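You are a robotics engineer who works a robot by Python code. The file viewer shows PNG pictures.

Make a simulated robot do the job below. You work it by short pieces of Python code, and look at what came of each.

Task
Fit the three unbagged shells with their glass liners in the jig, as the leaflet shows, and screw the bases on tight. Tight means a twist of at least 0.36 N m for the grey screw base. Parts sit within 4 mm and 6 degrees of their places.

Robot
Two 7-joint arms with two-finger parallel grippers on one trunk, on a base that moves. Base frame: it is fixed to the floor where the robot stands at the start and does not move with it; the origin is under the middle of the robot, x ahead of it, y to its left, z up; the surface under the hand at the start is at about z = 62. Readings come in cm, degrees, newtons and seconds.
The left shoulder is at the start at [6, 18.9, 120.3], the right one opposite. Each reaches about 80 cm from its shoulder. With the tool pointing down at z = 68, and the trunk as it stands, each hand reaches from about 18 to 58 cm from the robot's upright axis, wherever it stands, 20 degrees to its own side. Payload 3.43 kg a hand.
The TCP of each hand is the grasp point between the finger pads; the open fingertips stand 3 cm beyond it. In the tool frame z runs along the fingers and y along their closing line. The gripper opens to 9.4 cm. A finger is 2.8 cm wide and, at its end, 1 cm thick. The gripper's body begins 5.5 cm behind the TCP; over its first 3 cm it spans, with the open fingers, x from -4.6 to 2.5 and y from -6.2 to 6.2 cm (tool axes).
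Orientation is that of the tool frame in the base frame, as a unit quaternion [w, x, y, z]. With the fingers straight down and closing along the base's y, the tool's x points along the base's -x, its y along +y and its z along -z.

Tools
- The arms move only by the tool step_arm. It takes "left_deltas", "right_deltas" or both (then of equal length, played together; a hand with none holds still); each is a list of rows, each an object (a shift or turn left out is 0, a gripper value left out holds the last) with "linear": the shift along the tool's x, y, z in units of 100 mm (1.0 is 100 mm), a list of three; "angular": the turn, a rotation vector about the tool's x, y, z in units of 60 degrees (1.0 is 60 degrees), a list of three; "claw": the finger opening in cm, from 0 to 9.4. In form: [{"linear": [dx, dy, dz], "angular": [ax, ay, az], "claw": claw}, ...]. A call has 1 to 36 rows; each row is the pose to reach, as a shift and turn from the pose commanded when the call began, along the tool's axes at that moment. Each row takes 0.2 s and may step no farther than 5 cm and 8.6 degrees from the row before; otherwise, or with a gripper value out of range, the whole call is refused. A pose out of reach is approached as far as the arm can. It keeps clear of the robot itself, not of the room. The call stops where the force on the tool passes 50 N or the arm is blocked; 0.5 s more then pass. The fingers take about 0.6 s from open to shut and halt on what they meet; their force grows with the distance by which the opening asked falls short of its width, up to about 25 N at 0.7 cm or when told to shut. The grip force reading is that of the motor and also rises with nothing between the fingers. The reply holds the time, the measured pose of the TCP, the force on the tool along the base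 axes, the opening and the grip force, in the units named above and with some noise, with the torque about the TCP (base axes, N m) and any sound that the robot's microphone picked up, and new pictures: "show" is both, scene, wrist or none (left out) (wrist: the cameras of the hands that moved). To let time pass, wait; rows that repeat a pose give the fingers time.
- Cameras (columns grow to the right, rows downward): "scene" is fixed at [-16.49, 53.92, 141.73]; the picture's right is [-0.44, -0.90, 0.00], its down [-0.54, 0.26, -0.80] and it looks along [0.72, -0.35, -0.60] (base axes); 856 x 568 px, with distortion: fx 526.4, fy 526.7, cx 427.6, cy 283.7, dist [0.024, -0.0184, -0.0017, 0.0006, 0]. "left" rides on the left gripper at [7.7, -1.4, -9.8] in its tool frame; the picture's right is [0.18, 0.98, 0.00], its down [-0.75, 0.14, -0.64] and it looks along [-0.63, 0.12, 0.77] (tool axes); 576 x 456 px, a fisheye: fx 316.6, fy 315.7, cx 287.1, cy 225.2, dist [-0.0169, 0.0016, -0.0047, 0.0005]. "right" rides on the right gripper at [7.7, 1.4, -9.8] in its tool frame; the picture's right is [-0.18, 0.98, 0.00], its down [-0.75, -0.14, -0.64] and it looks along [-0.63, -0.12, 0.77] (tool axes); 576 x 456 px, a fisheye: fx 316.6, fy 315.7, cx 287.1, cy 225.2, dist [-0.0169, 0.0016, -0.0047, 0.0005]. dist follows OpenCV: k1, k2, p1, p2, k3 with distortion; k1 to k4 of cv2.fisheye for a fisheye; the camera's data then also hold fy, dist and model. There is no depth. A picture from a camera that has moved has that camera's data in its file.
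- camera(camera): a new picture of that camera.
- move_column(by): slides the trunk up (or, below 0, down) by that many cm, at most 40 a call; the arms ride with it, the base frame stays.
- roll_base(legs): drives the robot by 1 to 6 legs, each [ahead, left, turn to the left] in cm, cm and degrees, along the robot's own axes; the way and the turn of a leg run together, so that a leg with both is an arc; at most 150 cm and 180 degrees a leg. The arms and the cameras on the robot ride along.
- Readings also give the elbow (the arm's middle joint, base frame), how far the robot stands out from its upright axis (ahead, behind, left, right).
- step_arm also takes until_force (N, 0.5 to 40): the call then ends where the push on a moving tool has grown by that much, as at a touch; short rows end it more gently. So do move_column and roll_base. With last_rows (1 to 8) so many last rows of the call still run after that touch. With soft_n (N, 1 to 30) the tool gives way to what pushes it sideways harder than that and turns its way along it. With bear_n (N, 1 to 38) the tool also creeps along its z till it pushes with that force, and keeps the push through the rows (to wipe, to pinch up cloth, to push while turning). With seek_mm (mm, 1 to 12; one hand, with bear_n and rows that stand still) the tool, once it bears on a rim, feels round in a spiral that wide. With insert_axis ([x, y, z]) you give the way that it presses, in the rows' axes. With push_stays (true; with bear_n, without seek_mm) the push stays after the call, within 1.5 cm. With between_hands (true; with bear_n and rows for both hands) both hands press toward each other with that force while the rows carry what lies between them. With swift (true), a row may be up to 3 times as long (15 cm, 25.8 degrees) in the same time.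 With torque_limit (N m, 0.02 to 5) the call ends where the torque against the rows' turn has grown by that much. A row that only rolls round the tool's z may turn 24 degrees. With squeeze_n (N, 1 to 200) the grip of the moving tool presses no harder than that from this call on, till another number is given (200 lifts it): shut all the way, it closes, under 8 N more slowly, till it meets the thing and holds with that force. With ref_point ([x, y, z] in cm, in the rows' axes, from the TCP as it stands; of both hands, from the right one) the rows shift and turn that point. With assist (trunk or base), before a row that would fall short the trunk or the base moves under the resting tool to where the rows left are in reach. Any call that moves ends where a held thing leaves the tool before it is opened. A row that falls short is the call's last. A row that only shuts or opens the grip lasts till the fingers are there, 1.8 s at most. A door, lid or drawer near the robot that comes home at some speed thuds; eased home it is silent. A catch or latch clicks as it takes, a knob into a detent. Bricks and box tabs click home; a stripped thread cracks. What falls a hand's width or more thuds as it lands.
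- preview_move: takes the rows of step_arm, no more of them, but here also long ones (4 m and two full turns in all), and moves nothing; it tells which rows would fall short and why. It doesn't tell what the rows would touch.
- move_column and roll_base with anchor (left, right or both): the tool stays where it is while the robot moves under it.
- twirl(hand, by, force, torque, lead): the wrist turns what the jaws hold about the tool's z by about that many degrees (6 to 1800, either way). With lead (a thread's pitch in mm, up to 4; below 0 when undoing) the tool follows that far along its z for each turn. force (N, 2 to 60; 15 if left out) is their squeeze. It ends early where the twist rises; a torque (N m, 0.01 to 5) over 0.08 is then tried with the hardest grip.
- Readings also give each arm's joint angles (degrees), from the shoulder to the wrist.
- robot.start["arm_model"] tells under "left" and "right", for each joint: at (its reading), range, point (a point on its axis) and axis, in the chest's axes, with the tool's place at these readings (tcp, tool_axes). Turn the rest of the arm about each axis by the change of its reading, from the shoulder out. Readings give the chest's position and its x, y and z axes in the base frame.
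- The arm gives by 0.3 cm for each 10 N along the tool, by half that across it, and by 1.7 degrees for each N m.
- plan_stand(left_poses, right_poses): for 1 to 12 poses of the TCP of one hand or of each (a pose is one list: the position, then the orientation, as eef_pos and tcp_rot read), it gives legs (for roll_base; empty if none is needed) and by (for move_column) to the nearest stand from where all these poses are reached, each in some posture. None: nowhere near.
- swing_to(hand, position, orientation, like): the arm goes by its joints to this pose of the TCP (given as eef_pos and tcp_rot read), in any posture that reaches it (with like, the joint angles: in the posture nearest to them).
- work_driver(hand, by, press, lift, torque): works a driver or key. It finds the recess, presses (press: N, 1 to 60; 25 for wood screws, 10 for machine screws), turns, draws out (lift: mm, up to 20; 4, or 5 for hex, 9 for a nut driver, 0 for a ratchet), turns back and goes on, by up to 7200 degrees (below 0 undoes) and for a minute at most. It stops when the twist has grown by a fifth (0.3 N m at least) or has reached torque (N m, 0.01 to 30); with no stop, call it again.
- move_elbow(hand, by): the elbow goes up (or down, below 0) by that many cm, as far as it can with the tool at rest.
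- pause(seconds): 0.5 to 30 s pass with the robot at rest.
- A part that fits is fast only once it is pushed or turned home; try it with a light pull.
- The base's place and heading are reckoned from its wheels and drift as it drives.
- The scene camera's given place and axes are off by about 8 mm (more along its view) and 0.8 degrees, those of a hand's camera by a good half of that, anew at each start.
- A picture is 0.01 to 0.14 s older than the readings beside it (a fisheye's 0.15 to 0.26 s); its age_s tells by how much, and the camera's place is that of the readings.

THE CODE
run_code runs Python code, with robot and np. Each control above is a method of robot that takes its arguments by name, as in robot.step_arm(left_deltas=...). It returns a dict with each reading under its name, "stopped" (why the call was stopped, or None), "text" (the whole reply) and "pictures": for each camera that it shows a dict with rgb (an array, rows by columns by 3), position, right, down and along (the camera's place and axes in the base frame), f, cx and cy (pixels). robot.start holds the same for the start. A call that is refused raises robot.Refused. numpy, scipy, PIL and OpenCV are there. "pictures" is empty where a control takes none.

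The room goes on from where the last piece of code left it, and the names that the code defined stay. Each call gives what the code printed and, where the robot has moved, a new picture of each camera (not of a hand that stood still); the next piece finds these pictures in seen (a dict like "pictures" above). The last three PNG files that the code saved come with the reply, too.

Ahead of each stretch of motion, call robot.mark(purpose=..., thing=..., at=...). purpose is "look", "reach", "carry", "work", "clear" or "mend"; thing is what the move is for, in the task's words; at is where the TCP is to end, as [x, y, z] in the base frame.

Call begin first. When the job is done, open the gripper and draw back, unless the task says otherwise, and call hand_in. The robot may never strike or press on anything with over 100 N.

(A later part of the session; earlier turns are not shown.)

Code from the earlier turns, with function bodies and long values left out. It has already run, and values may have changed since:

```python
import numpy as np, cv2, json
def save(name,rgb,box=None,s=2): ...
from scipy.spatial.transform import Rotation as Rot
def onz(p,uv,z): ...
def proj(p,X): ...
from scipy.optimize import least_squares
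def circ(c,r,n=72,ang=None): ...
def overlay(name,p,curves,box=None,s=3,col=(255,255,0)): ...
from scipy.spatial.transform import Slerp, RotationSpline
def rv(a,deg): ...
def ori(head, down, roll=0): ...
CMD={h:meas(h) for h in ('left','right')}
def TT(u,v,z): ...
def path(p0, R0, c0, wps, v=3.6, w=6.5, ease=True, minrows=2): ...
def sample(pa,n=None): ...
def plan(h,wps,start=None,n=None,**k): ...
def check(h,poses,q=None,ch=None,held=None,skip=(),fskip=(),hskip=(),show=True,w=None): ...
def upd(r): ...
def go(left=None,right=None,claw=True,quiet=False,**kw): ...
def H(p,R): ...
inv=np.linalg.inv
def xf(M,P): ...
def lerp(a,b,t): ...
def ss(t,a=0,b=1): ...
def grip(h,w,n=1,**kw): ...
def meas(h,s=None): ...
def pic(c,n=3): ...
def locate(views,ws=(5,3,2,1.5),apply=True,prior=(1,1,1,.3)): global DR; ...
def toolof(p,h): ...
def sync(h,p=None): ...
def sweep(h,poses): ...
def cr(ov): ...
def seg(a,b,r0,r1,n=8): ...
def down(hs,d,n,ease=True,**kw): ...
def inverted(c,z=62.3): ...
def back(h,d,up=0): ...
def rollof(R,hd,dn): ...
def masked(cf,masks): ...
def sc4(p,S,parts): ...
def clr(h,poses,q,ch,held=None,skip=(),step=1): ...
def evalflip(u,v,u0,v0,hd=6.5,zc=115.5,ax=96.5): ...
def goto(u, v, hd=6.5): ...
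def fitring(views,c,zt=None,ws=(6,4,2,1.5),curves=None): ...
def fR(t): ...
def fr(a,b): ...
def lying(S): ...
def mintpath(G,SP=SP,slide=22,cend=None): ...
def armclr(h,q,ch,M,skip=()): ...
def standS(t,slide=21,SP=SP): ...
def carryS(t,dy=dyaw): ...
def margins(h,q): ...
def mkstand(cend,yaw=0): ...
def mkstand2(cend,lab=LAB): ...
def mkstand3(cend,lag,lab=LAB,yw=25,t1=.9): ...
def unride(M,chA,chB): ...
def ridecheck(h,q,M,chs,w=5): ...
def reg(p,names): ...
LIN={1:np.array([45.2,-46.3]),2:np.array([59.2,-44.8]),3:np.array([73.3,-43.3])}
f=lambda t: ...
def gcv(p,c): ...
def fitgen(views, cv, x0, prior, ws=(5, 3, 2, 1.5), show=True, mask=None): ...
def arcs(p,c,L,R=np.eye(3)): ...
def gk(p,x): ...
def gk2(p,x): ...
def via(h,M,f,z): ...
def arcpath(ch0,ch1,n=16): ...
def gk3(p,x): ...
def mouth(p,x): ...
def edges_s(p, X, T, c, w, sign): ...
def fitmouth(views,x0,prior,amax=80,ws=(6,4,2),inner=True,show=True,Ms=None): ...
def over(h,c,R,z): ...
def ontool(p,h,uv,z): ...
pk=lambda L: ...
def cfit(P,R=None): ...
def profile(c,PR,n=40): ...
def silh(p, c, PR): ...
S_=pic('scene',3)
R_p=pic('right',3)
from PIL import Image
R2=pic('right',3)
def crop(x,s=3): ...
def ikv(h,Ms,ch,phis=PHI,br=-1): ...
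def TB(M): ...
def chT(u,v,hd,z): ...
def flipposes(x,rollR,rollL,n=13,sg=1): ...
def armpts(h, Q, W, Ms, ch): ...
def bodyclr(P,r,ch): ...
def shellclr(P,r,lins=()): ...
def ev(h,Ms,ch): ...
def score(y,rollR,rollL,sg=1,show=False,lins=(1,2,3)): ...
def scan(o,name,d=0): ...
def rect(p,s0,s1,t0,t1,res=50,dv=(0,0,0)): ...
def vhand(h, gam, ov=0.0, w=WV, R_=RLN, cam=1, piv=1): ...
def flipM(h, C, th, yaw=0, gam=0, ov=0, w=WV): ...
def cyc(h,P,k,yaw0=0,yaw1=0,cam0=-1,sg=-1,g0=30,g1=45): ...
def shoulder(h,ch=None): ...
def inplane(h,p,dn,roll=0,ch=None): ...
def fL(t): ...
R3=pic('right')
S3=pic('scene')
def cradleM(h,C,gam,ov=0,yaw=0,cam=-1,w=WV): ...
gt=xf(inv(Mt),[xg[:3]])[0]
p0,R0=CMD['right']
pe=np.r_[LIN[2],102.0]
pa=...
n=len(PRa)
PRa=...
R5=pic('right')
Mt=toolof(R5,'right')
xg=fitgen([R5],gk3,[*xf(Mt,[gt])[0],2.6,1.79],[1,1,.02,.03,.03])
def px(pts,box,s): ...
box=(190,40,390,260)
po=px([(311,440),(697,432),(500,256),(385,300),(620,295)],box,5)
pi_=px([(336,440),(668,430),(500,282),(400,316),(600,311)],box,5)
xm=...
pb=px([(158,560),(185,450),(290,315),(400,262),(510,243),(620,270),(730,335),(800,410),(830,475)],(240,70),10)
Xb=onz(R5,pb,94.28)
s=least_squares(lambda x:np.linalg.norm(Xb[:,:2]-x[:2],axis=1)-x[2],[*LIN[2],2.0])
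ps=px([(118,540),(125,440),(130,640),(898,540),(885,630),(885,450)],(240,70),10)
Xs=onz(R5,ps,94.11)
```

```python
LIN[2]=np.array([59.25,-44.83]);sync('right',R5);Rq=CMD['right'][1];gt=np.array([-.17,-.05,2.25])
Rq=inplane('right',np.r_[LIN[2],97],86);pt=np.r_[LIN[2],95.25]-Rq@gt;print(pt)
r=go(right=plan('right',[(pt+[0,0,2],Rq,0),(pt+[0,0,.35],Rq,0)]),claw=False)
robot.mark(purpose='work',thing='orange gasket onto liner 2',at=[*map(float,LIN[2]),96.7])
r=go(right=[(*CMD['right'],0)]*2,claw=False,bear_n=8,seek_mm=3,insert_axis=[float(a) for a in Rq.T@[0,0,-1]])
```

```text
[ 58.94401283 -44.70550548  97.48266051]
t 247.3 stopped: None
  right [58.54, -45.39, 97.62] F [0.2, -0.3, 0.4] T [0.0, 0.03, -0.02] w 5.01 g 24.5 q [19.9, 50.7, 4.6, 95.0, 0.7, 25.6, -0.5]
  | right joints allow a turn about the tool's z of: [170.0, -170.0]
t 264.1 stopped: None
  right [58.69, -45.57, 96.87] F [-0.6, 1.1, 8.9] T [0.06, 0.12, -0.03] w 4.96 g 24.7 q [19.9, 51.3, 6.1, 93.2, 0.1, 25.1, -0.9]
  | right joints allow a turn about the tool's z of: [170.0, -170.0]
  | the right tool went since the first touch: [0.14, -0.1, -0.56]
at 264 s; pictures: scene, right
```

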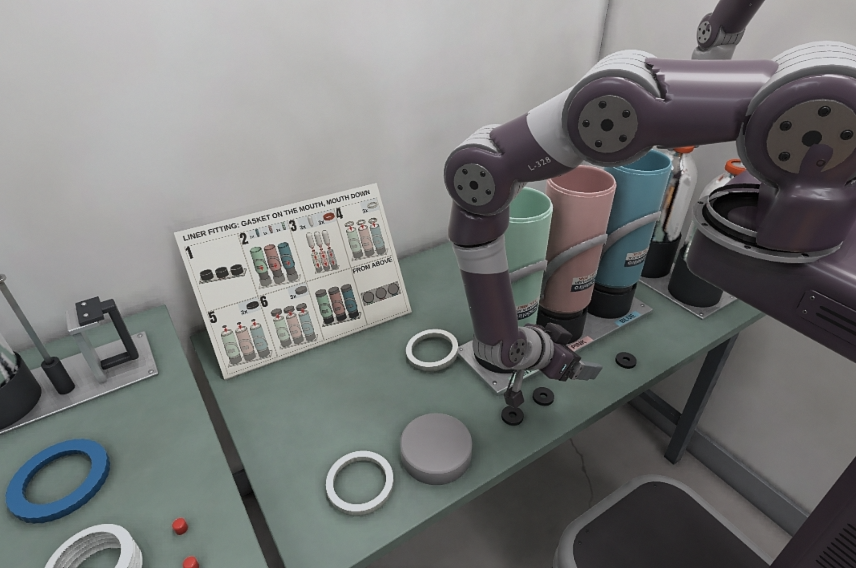

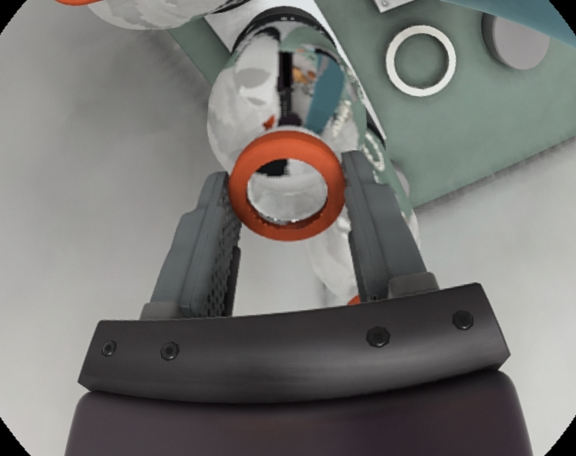

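```python
print(r['text'][-700:])
R6=pic('right',5);Mt=toolof(R6,'right');print(Mt[:3,3])
def gk5(p,x):
    R=rv(Mt[:3,1],x[3])@rv(Mt[:3,0],x[4]);return arcs(p,x[:3],[(2.59,0,'f',85),(1.79,0,'n',85),(2.59,-.95,'n',60)],R)
for t0 in (0,10,-10):
    xg=fitgen([R6],gk5,[*xf(Mt,[gt])[0],t0,0],[1,1,.5,20,5]);print(xf(inv(Mt),[xg[:3]]).round(2))
overlay('a.png',R6,[gk5(R6,xg)[0]],box=(215,110,365,260),s=7)
save('b.png',R2['rgb'],(215,110,365,260),7)
```

```text
_pos: [58.69, -45.57, 96.87]
right_tcp_rot: [0.037, 0.118, 0.992, -0.005]
right_wrist_force: [-0.6, 1.1, 8.9]
right_mean force: [-0.35, -0.19, 7.58]
right_torque: [0.06, 0.12, -0.03]
right_width: 4.96
right_grasp_force: 24.7
right_joint angles: [19.9, 51.3, 6.1, 93.2, 0.1, 25.1, -0.9]
right_elbow: [41.1, -41.18, 139.24]
right joints allow a turn about the tool's z of: [170.0, -170.0]
the right tool went since the first touch: [0.14, -0.1, -0.56]
trunk travel left (down, up): [-81.0, 18.0]
robot x, y, heading: [6.83, -16.18, 5.6]
stands out: [53.3, 25.5, 39.9, 39.5]
chest position: [6.8, -15.92, 123.75]
chest axes: [[0.9954, 0.0962, -0.0014], [-0.0962, 0.9954, -0.0005], [0.0014, 0.0006, 1.0]]
[ 59.03625502 -44.63953244  97.11429648]
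fit [ 59.01 -44.65  95.26  -5.58  -0.46] cost 0.38 80
[[ 0.16 -0.01  1.85]]
fit [ 59.12 -44.66  95.07  12.02   6.75] cost 0.55 41
[[0.06 0.01 2.04]]
fit [ 59.01 -44.65  95.26  -5.6   -0.47] cost 0.38 80
[[ 0.16 -0.01  1.85]]
at 264 s; pictures: a.png, b.png
```

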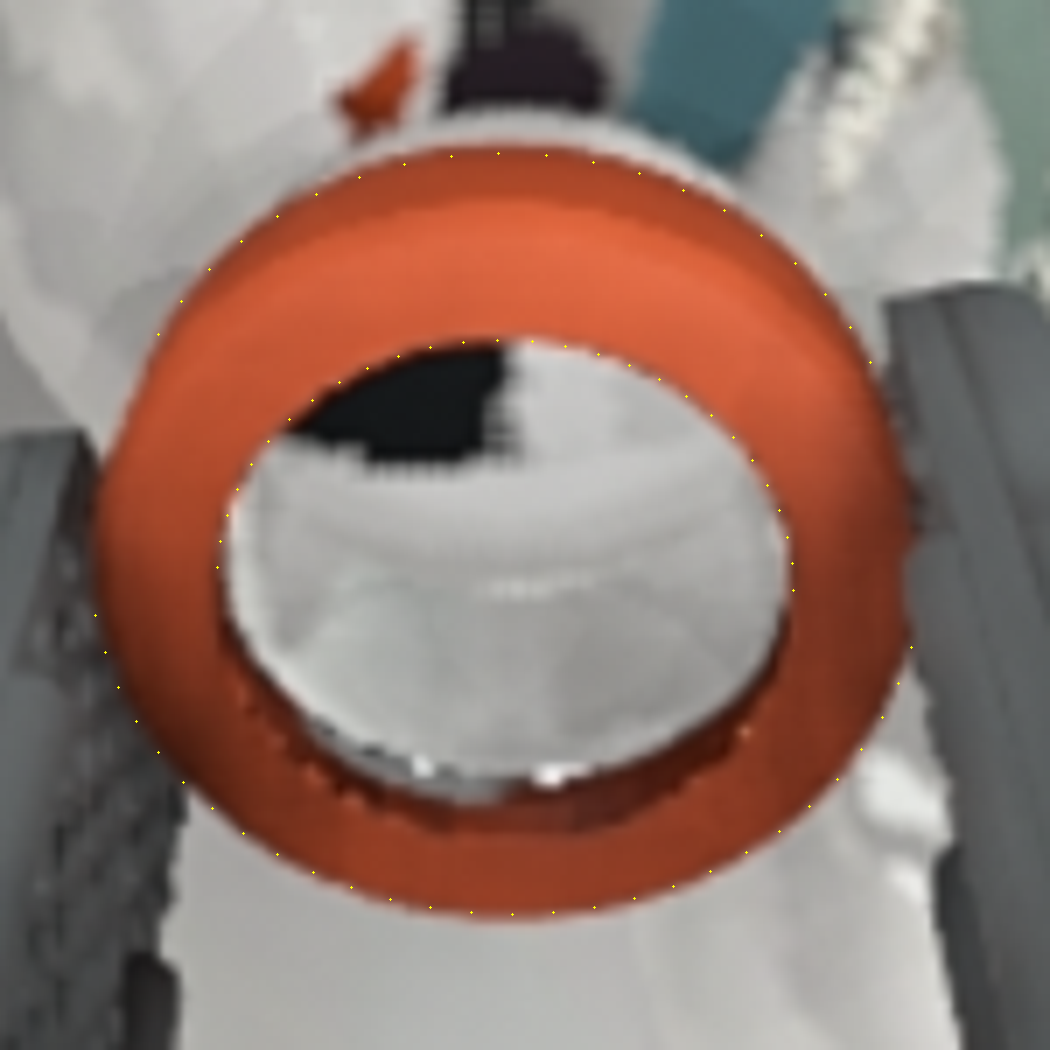

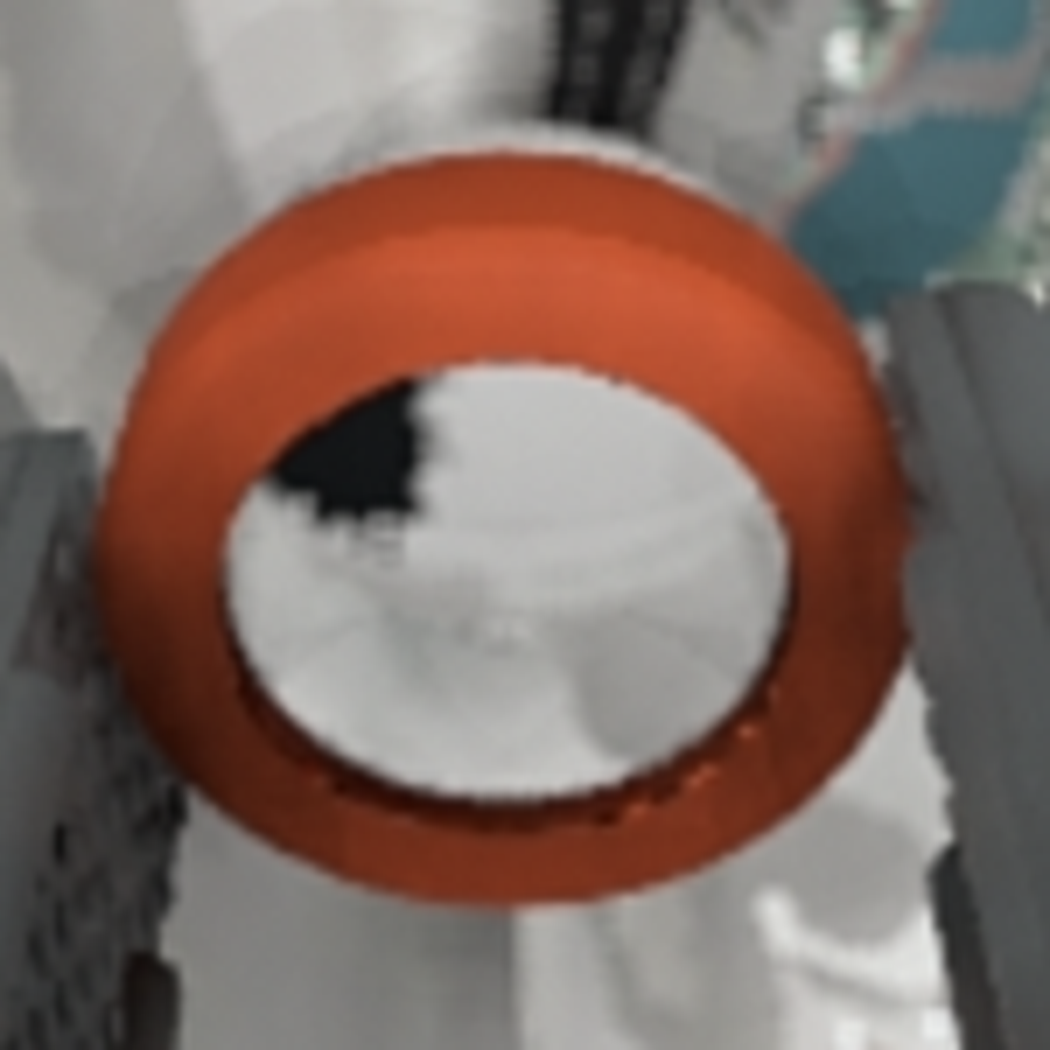

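```python
Mt6=Mt.copy()
for p in (R2,R_p,R5,R6):
    Mt=toolof(p,'right');xg=fitgen([p],gk5,[*xf(Mt,[[0,0,2.1]])[0],0,0],[1,1,.5,20,5]);print('  tool',Mt[:3,3].round(2),xf(inv(Mt),[xg[:3]]).round(2))
Mt=Mt6
# liner 2 body now and before
def lc(p,x): return silh(p,x[:2],[(90.3,3.75),(89,4.4),(87,5.0),(85,5.3),(80,5.33)])
for p in (R5,R6,R_p):
    c=LIN[2] if p is not R_p else np.array([46.35,-46.5]);x=fitgen([p],lc,c,[1,1]);
overlay('a.png',R6,[lc(R6,LIN[2])[0],circ(np.r_[LIN[2],94.3],2.2,36),circ(np.r_[LIN[2],94.3],1.82,36)],box=(180,0,400,260),s=4)
```

```text
fit [ 46.19 -46.49  95.25   2.88  -0.16] cost 0.37 71
  tool [ 46.26 -46.5   97.13] [[ 0.07 -0.01  1.87]]
fit [ 46.13 -46.43  94.75   2.29  -0.41] cost 0.34 69
  tool [ 46.17 -46.42  96.68] [[ 0.04 -0.01  1.93]]
fit [ 59.68 -45.28 100.08   2.75  -0.87] cost 0.28 68
  tool [ 59.58 -45.25 102.04] [[ 0.04 -0.01  1.97]]
fit [ 59.01 -44.65  95.26  -5.6   -0.46] cost 0.36 79
  tool [ 59.04 -44.64  97.11] [[ 0.15 -0.01  1.85]]
fit [ 59.14 -44.95] cost 0.35 18
fit [ 59.21 -44.76] cost 0.21 20
fit [ 46.35 -46.81] cost 0.15 20
at 264 s; pictures: a.png
```

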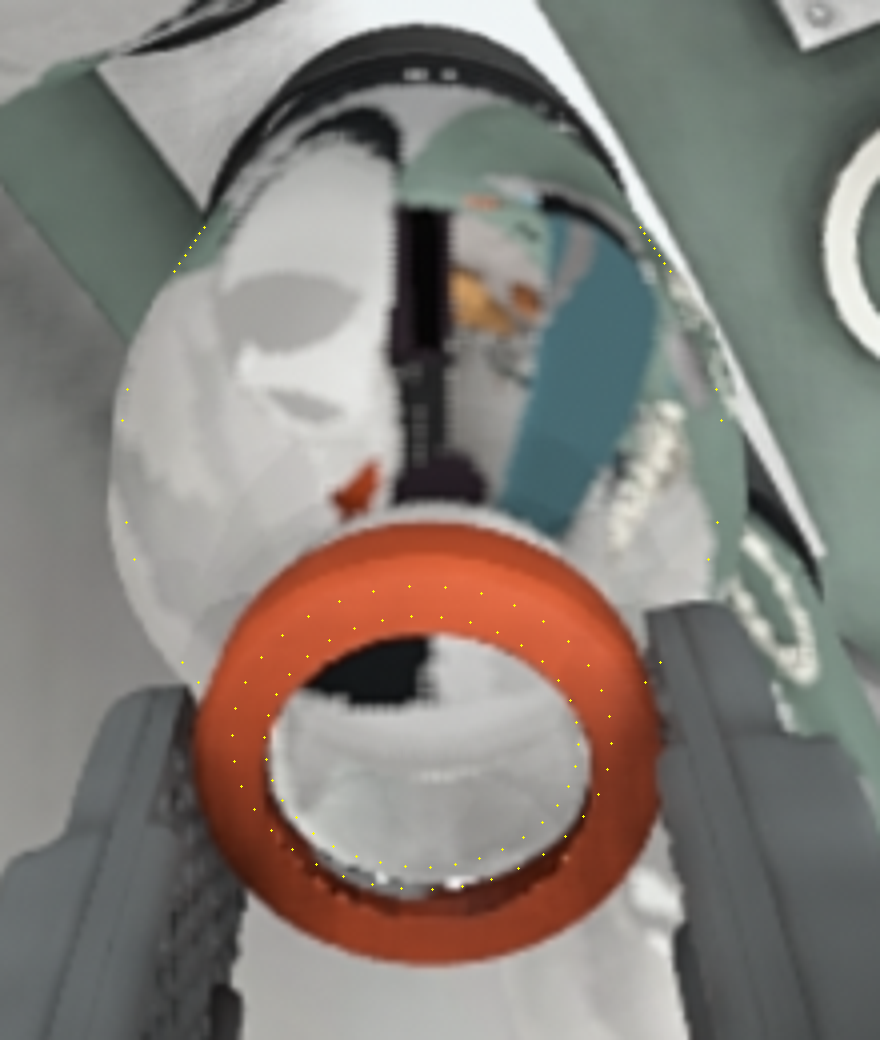

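```python
sync('right',R6);p0,R0=CMD['right'];g0=np.array([.15,-.01,1.85]);Rn=rv(R0[:,1],8.2)@R0;print(Rn[:,2],R0[:,2])
far=-R0[:,0]*[1,1,0];far/=np.linalg.norm(far);c=np.array([59.01,-44.65,0])+far*.3+R0[:,1]*[1,1,0]*(-.04);print(c)
pn=c+[0,0,95.75]-Rn@g0
robot.mark(purpose='mend',thing='orange gasket onto liner 2',at=[float(a) for a in pn])
r=go(right=plan('right',[(p0+[0,0,.6],R0,0),(pn+[0,0,.1],Rn,0)],n=5)+[(pn,Rn,0)]*2,claw=False)
R7=pic('right');Mt=toolof(R7,'right');xg=fitgen([R7],gk5,[*xf(Mt,[g0])[0],0,0],[1,1,.5,20,5])
overlay('a.png',R7,[circ(np.r_[c[:2],94.3],2.2,36),circ(np.r_[c[:2],94.3],1.82,36)],box=(215,110,365,260),s=7)
```

```text
[-0.07257524  0.01222714 -0.99728799] [ 0.0668532  -0.01950878 -0.99757208]
[ 59.29366114 -44.75549557   0.        ]
t 265.6 stopped: None
  right [58.93, -45.64, 97.16] F [-0.2, -0.8, -0.5] T [-0.03, 0.0, 0.0] w 5.0 g 24.4 q [20.1, 56.7, 2.8, 84.8, 0.1, 39.9, -0.3]
  | right joints allow a turn about the tool's z of: [170.0, -170.0]
fit [ 59.09 -44.79  95.48   2.53  -0.91] cost 0.32 78
at 266 s; pictures: scene, right, a.png
```

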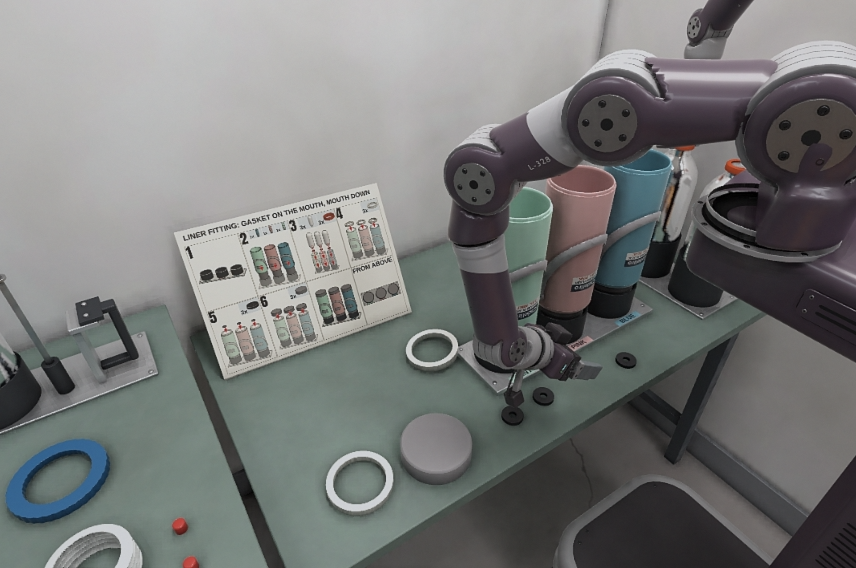

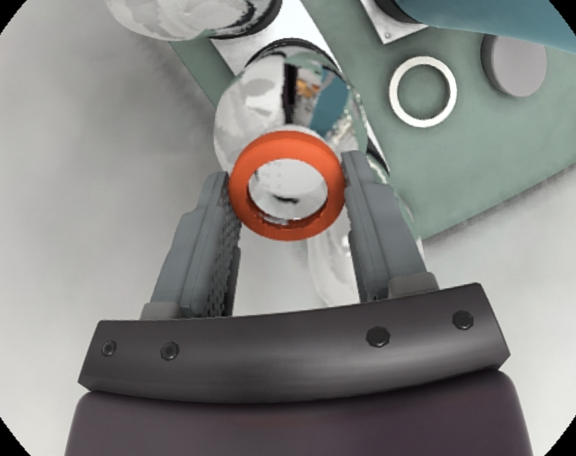

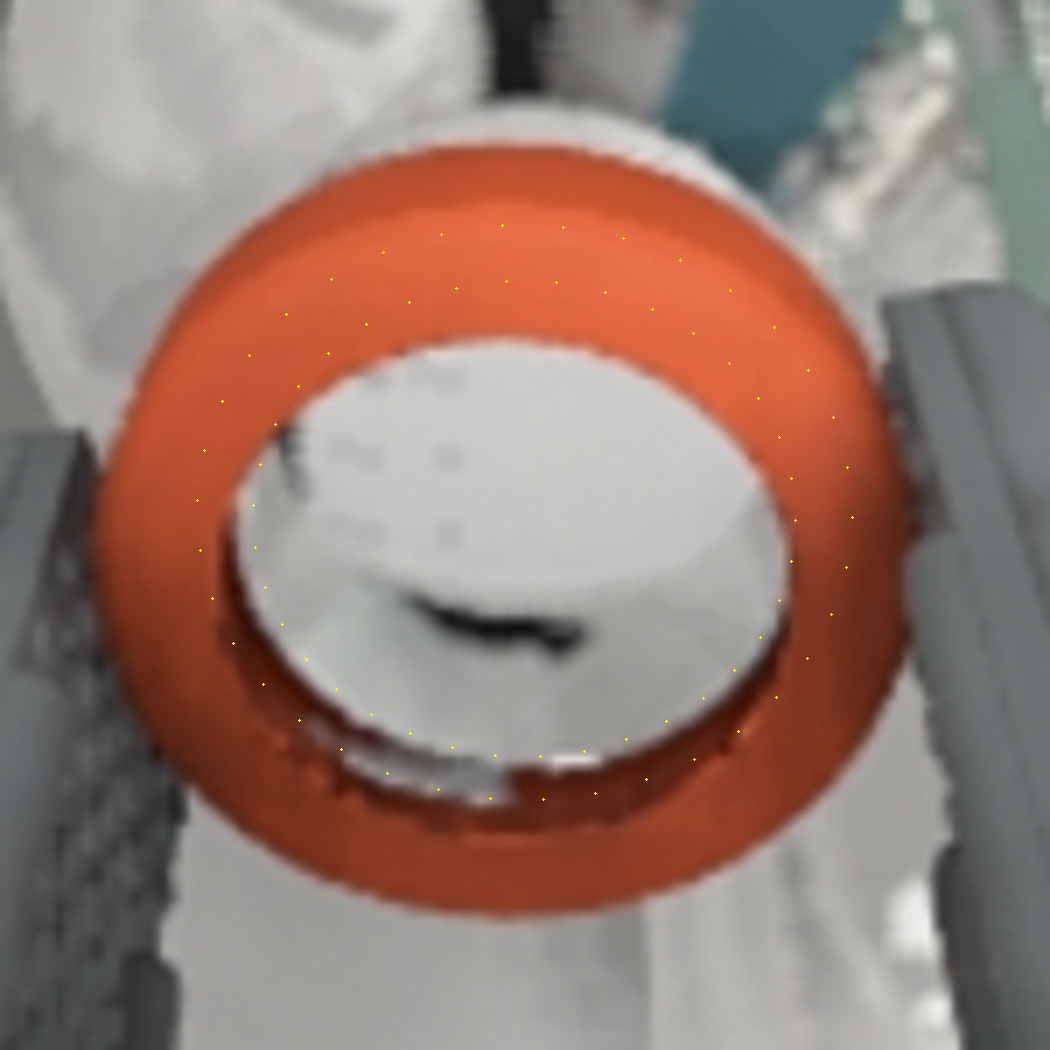

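```python
p1,R1=CMD['right'];p1=p1+[.23,.01,0]
r=go(right=[(p1+[0,0,.05],R1,0),(p1,R1,0)],claw=False,quiet=True)
robot.mark(purpose='work',thing='orange gasket onto liner 2',at=[*map(float,LIN[2]),96.6])
r=go(right=[(p1,R1,0)]*8,claw=False,bear_n=9);print(r.get('heard'),r['right_mean force'])
R8=pic('right');Mt=toolof(R8,'right');xg=fitgen([R8],gk5,[*xf(Mt,[g0])[0],0,0],[1,1,.5,20,5]);save('a.png',R8['rgb'],(215,110,365,260),7)
```

```text
t 267.9 stopped: None
  right [59.18, -45.76, 96.53] F [-1.4, 0.6, 10.5] T [-0.11, 0.11, 0.01] w 5.0 g 24.1 q [19.9, 57.8, 2.8, 83.6, -0.1, 40.0, 0.1]
  | right joints allow a turn about the tool's z of: [170.0, -170.0]
  | heard: snap
snap [-0.53, -0.18, 6.82]
fit [ 59.23 -44.77  94.71   2.78  -0.44] cost 0.31 77
at 268 s; pictures: scene, right, a.png
```

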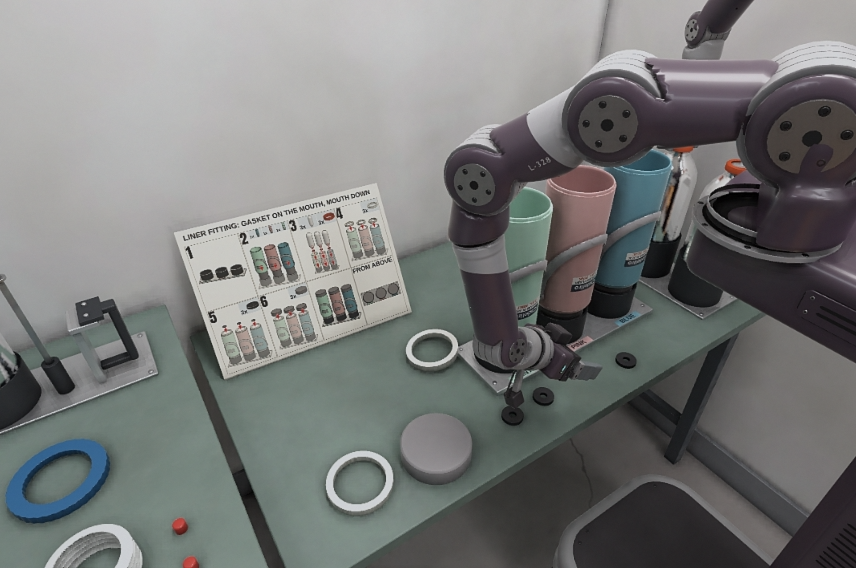

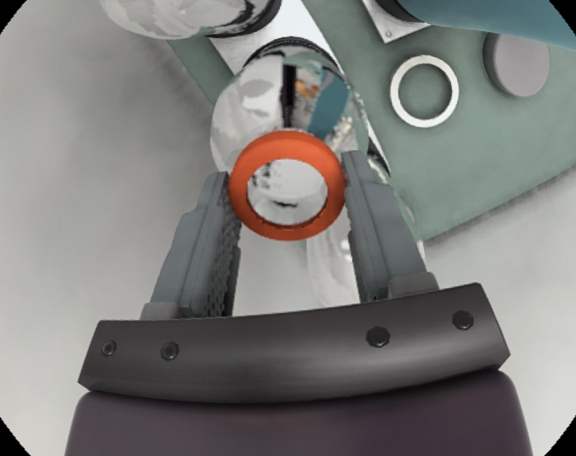

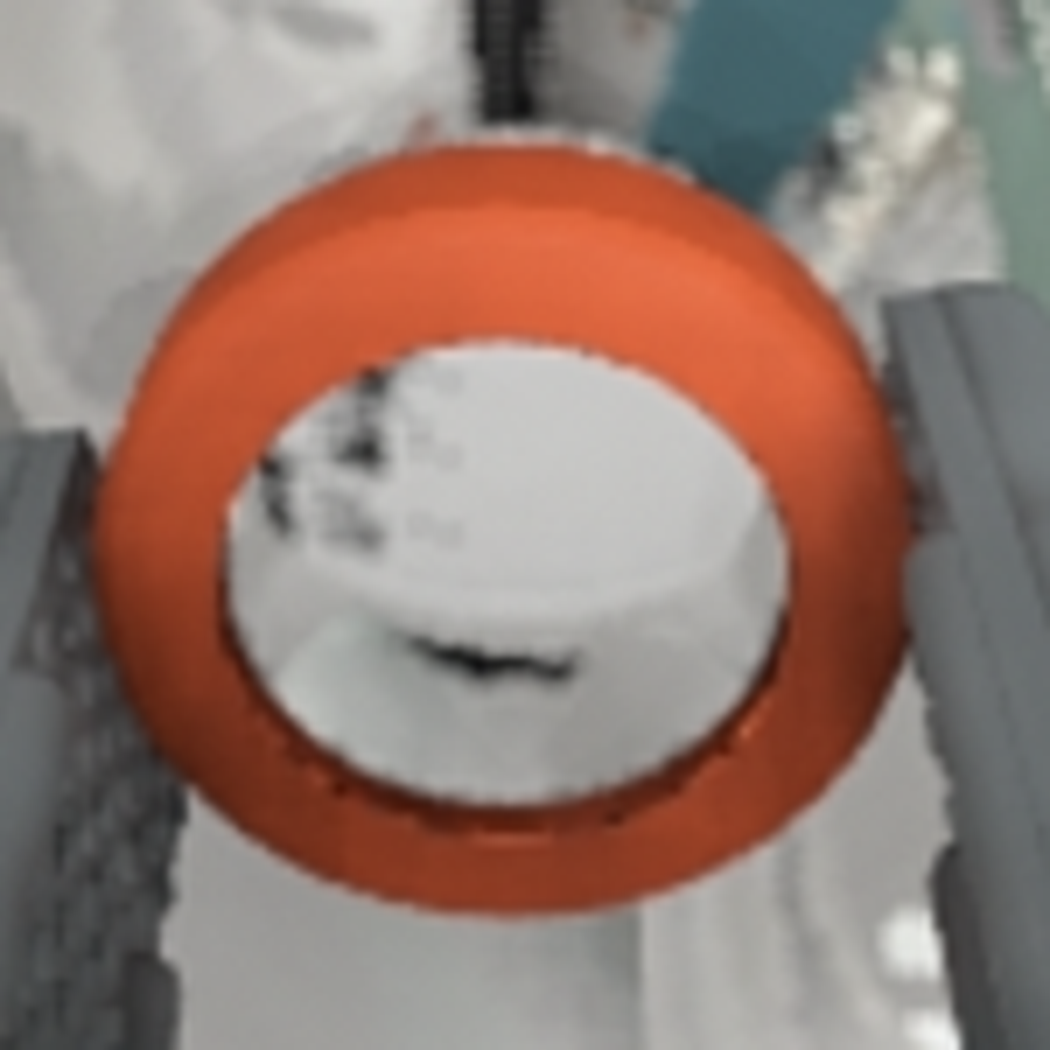

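```python
LIN[2]=np.array([59.25,-44.77]);sync('right',R8);p0,R0=CMD['right']
robot.mark(purpose='reach',thing='glass liner 1',at=[46.2,-46.5,95.6])
r=go(right=[(p0+[0,0,.05],R0,7)],quiet=True)
RV1=ori(6.5-15,90);c1=np.array([46.2,-46.5])
PRa=plan('right',[(p0+[0,0,2.6],R0,7.2),(np.r_[lerp(p0[:2],c1,.55),100.2],ori(6.5-17,91),7.2),(np.r_[c1,99.0],RV1,7.2)])
check('right',PRa,fskip=('lin2',))
r=go(right=PRa+PRa[-1:])
R9=pic('right');Mt=toolof(R9,'right');xg=fitgen([R9],gk5,[*c1,94.75,2.6,0],[1,1,.05,3,2]);overlay('a.png',R9,[gk5(R9,xg)[0]],box=(215,80,365,230),s=6);print(Mt[:3,3])
```

```text
right n 7 ikerr 0.02 qend [ 28.  35.  13. 116.   0.  15. -13.] qmin [ 20.  35.   3.  84.  -0.  15. -13.] qmax [ 28.  56.  13. 116.   0.  41.   1.] 
    [(('fing', 'lin1'), (1.5, 6)), (('body', 'wallR'), (5.7, 0)), (('fing', 'wallR'), (7.0, 6)), (('arm', 'wallR'), (7.9, 0)), (('body', 'lin2'), (8.2, 0))]
t 270.9 stopped: None
  right [45.82, -47.25, 98.5] F [-0.5, -0.1, -0.1] T [0.0, -0.03, 0.01] w 7.17 g 0.0 q [28.3, 34.7, 15.1, 115.6, 2.0, 14.2, -15.2]
  | right joints allow a turn about the tool's z of: [180.0, -160.0]
fit [ 4.609e+01 -4.658e+01  9.475e+01  3.630e+00  1.000e-02] cost 0.12 13
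[ 46.17311566 -46.61508521  98.65670711]
at 271 s; pictures: scene, right, a.png
```

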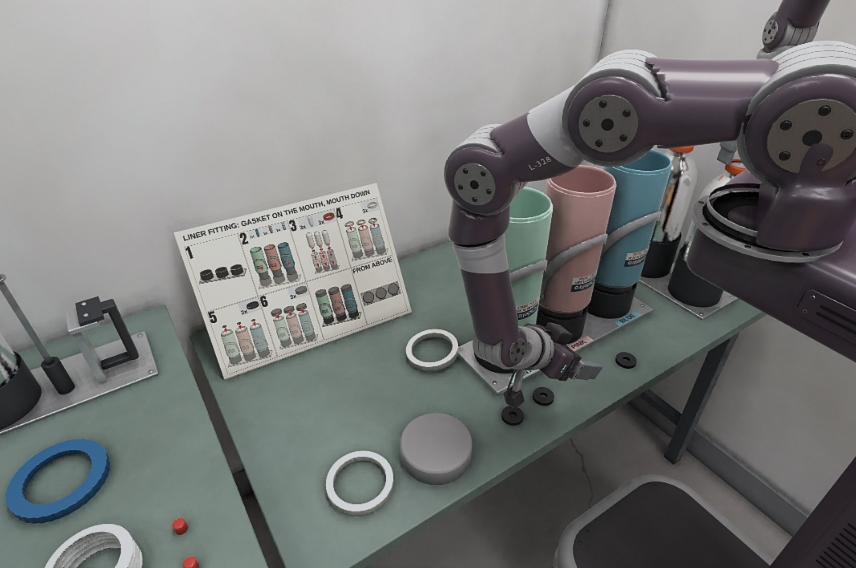

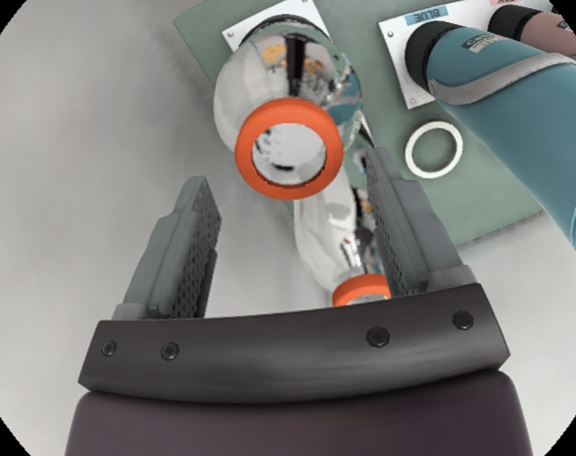

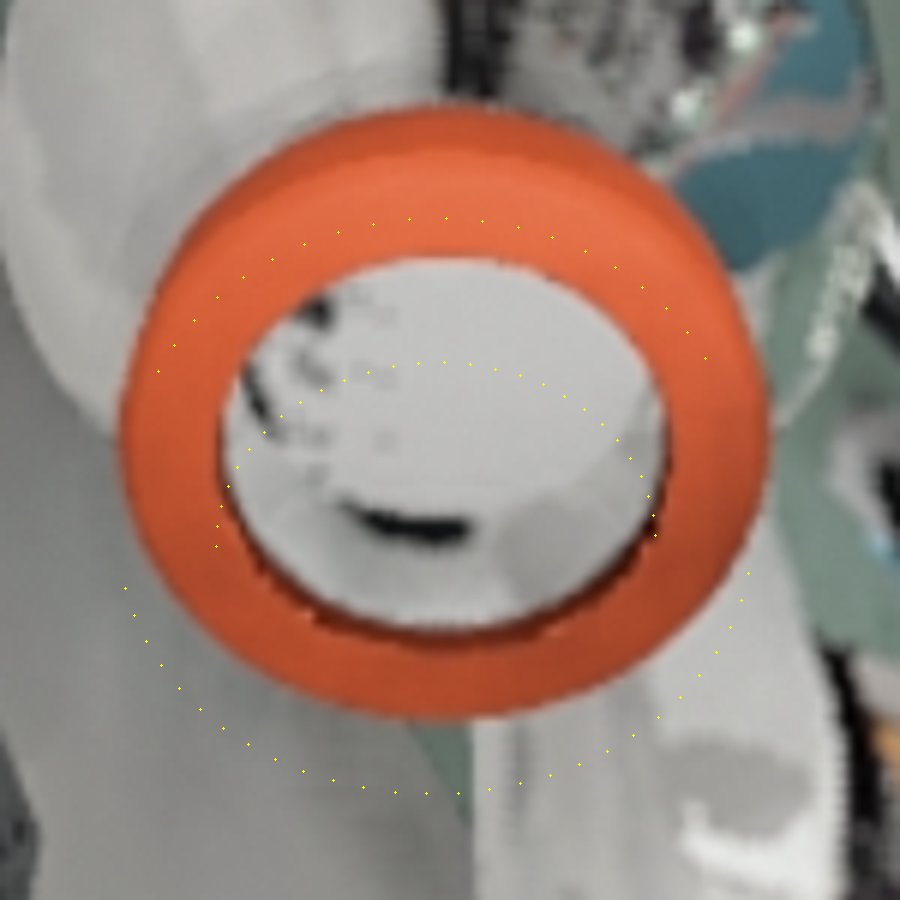

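```python
np.set_printoptions(suppress=True)
R9=pic('right');Mt=toolof(R9,'right');print(Mt[:3,3],meas('right')[0])
c=onz(R9,[289,153],94.75);print(c)
xg=fitgen([R9],gk5,[*c,2.6,0],[1,1,.5,10,5],ws=(8,5,3,2,1.5));overlay('a.png',R9,[gk5(R9,xg)[0],lc(R9,xg[:2])[0]],box=(190,0,400,230),s=4.5)
S4=pic('scene');Image.fromarray(np.hstack([np.array(Image.fromarray(p['rgb']).crop((660,130,760,320)).resize((500,950),Image.BICUBIC)) for p in (S_,S3,S4)])).save('b.png')
```

```text
[ 46.17311566 -46.61508521  98.65670711] [ 46.21758129 -46.64269583  98.5       ]
[ 45.11649873 -46.15792003  94.75      ]
fit [ 45.3  -46.23  94.72   2.58  -0.09] cost 0.28 75
at 271 s; pictures: a.png, b.png
```

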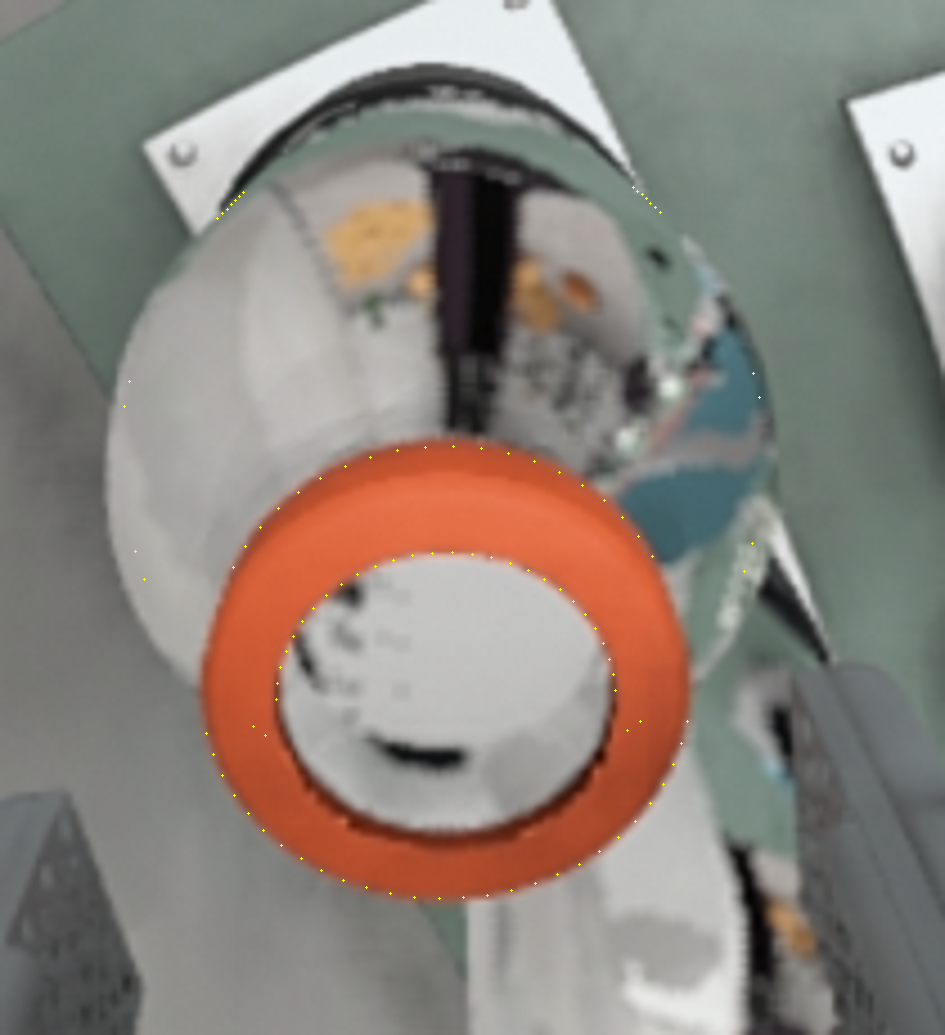

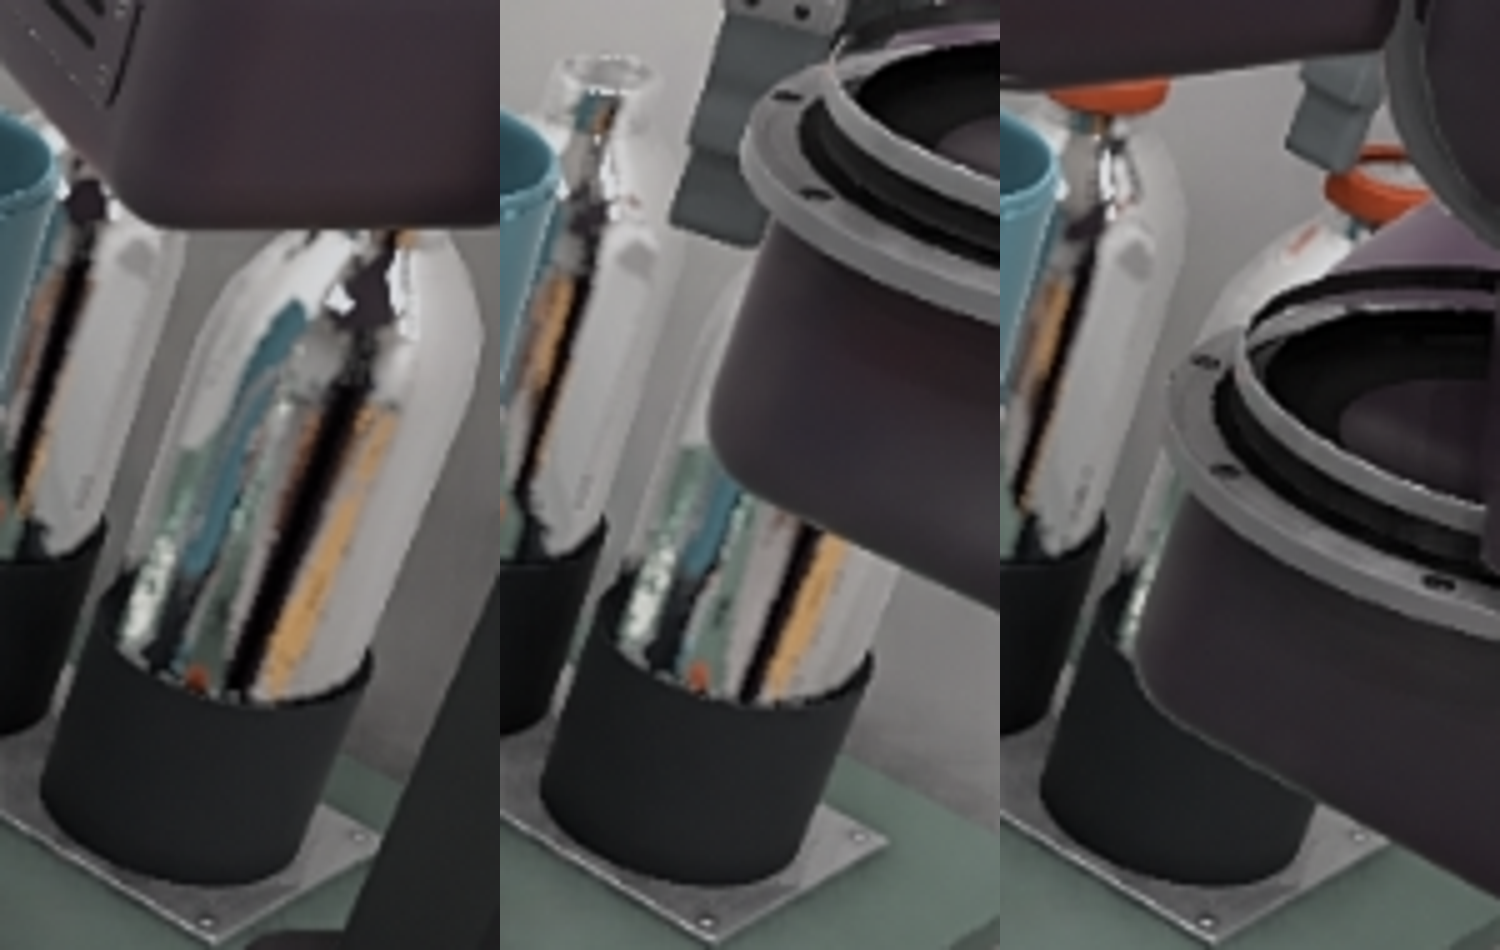

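```python
v=locate([(R9,'ringR')],apply=False,prior=(1,1,.1,.1));v=locate([(R8,'ringR')],apply=False,prior=(1,1,.1,.1));v=locate([(R2,'ringR')],apply=False,prior=(1,1,.1,.1))
for p in (R3,):
    Mt=H(np.zeros(3),RV1);x=fitgen([p],lambda p,x:arcs(p,x[:3],[(2.59,0,'f',85),(1.79,0,'n',85),(2.59,-.95,'n',60)]),[46,-46.5,94.75],[1,1,.02],ws=(8,5,3,2,1.5))
def rc(p,x): return arcs(p,np.r_[x[:2],63.4],[(5.9,0,'n',50)])
for p in (R2,R9,R3): fitgen([p],rc,LIN[1],[1,1])
```

```text
drift x,y,yaw,z [ 0.86 -0.23 -0.    0.02] cost/pt 0.08 84
drift x,y,yaw,z [ 0.41 -0.28 -0.    0.  ] cost/pt 0.10 84
drift x,y,yaw,z [-0.    0.16  0.    0.02] cost/pt 0.05 84
fit [ 46.25 -46.17  94.75] cost 0.51 71
fit [ 46.02 -46.66] cost 0.19 18
fit [ 46.11 -45.96] cost 0.45 13
fit [ 46.07 -46.3 ] cost 0.15 18
at 271 s; pictures: none, as the robot has not moved
```

```python
def still(t=.5):
    r=robot.pause(seconds=t);upd(r);return r
still();R9=pic('right');Mt=toolof(R9,'right');print(Mt[:3,3],meas('right')[0])
v=locate([(R9,'ringR')],apply=False,prior=(1,1,.1,.1))
c=onz(R9,[289,160],94.75)
xg=fitgen([R9],gk5,[*c,2.6,0],[1,1,.5,10,5],ws=(8,5,3,2,1.5));overlay('a.png',R9,[gk5(R9,xg)[0]],box=(190,0,400,230),s=4)
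```

```text
[ 46.34297497 -46.46493212  98.67824842] [ 46.22741479 -46.63253206  98.51      ]
drift x,y,yaw,z [ 0.16 -0.34 -0.    0.  ] cost/pt 0.05 84
fit [ 45.86 -46.06  94.84   2.81   0.25] cost 0.33 78
at 271 s; pictures: scene, a.png
```

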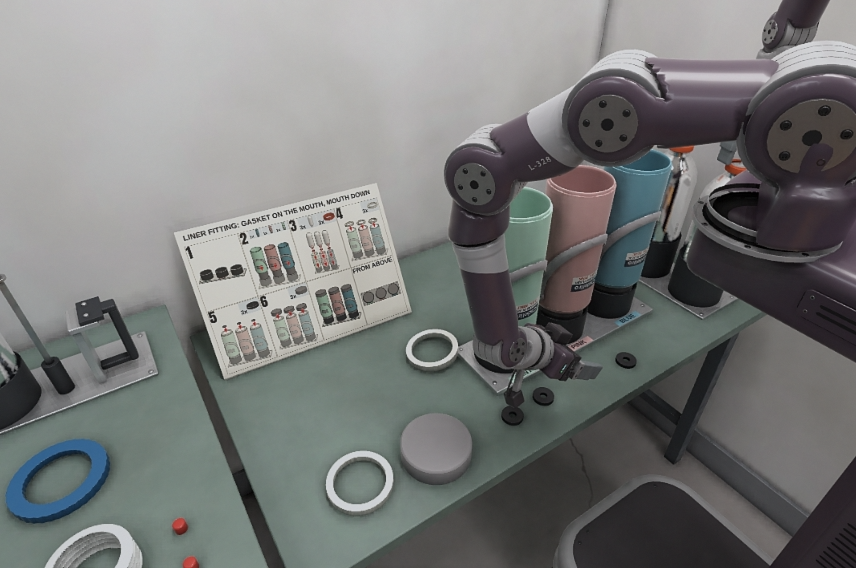

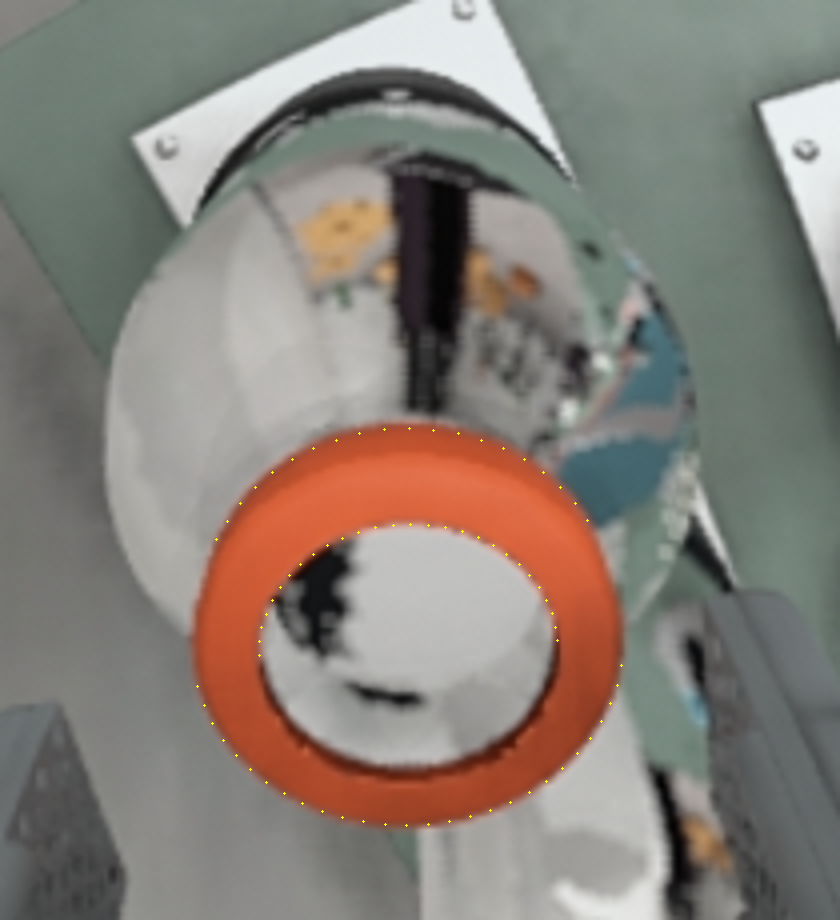

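```python
def tool_rel(p,h,X): return xf(inv(toolof(p,h)),[X])[0]
g=tool_rel(R9,'right',xg[:3]);print(g);sync('right');p0,R0=CMD['right']
pg=p0+R0@(g-[.04,0,.85]);print(pg)
r=go(right=plan('right',[(pg+[0,0,1.6],RV1,6.6),(pg,RV1,6.2)])+[(pg,RV1,6.2)],quiet=True)
r=grip('right',0);r=still();print(r['right_mean force'])
R10=pic('right');Mt=toolof(R10,'right');xg=fitgen([R10],gk5,[*xf(Mt,[[.04,0,.85]])[0],2.6,0],[1,1,.5,10,5],ws=(8,5,3,2,1.5));print(tool_rel(R10,'right',xg[:3]))
```

```text
[0.55824035 0.3094845  3.83636541]
[ 45.77419416 -46.23218738  95.52385746]
t 273.7 stopped: None
  right [45.47, -46.77, 95.53] F [-0.1, 0.0, 0.1] T [-0.04, -0.02, -0.01] w 5.0 g 25.1 q [27.3, 38.8, 17.2, 113.9, -1.3, 10.1, -11.0]
  | right joints allow a turn about the tool's z of: [180.0, -160.0]
[-0.53, 0.12, 0.05]
fit [ 45.82 -46.07  94.84   2.18   0.36] cost 0.25 66
[-0.00770829 -0.01208016  0.8327625 ]
at 274 s; pictures: scene, right
```

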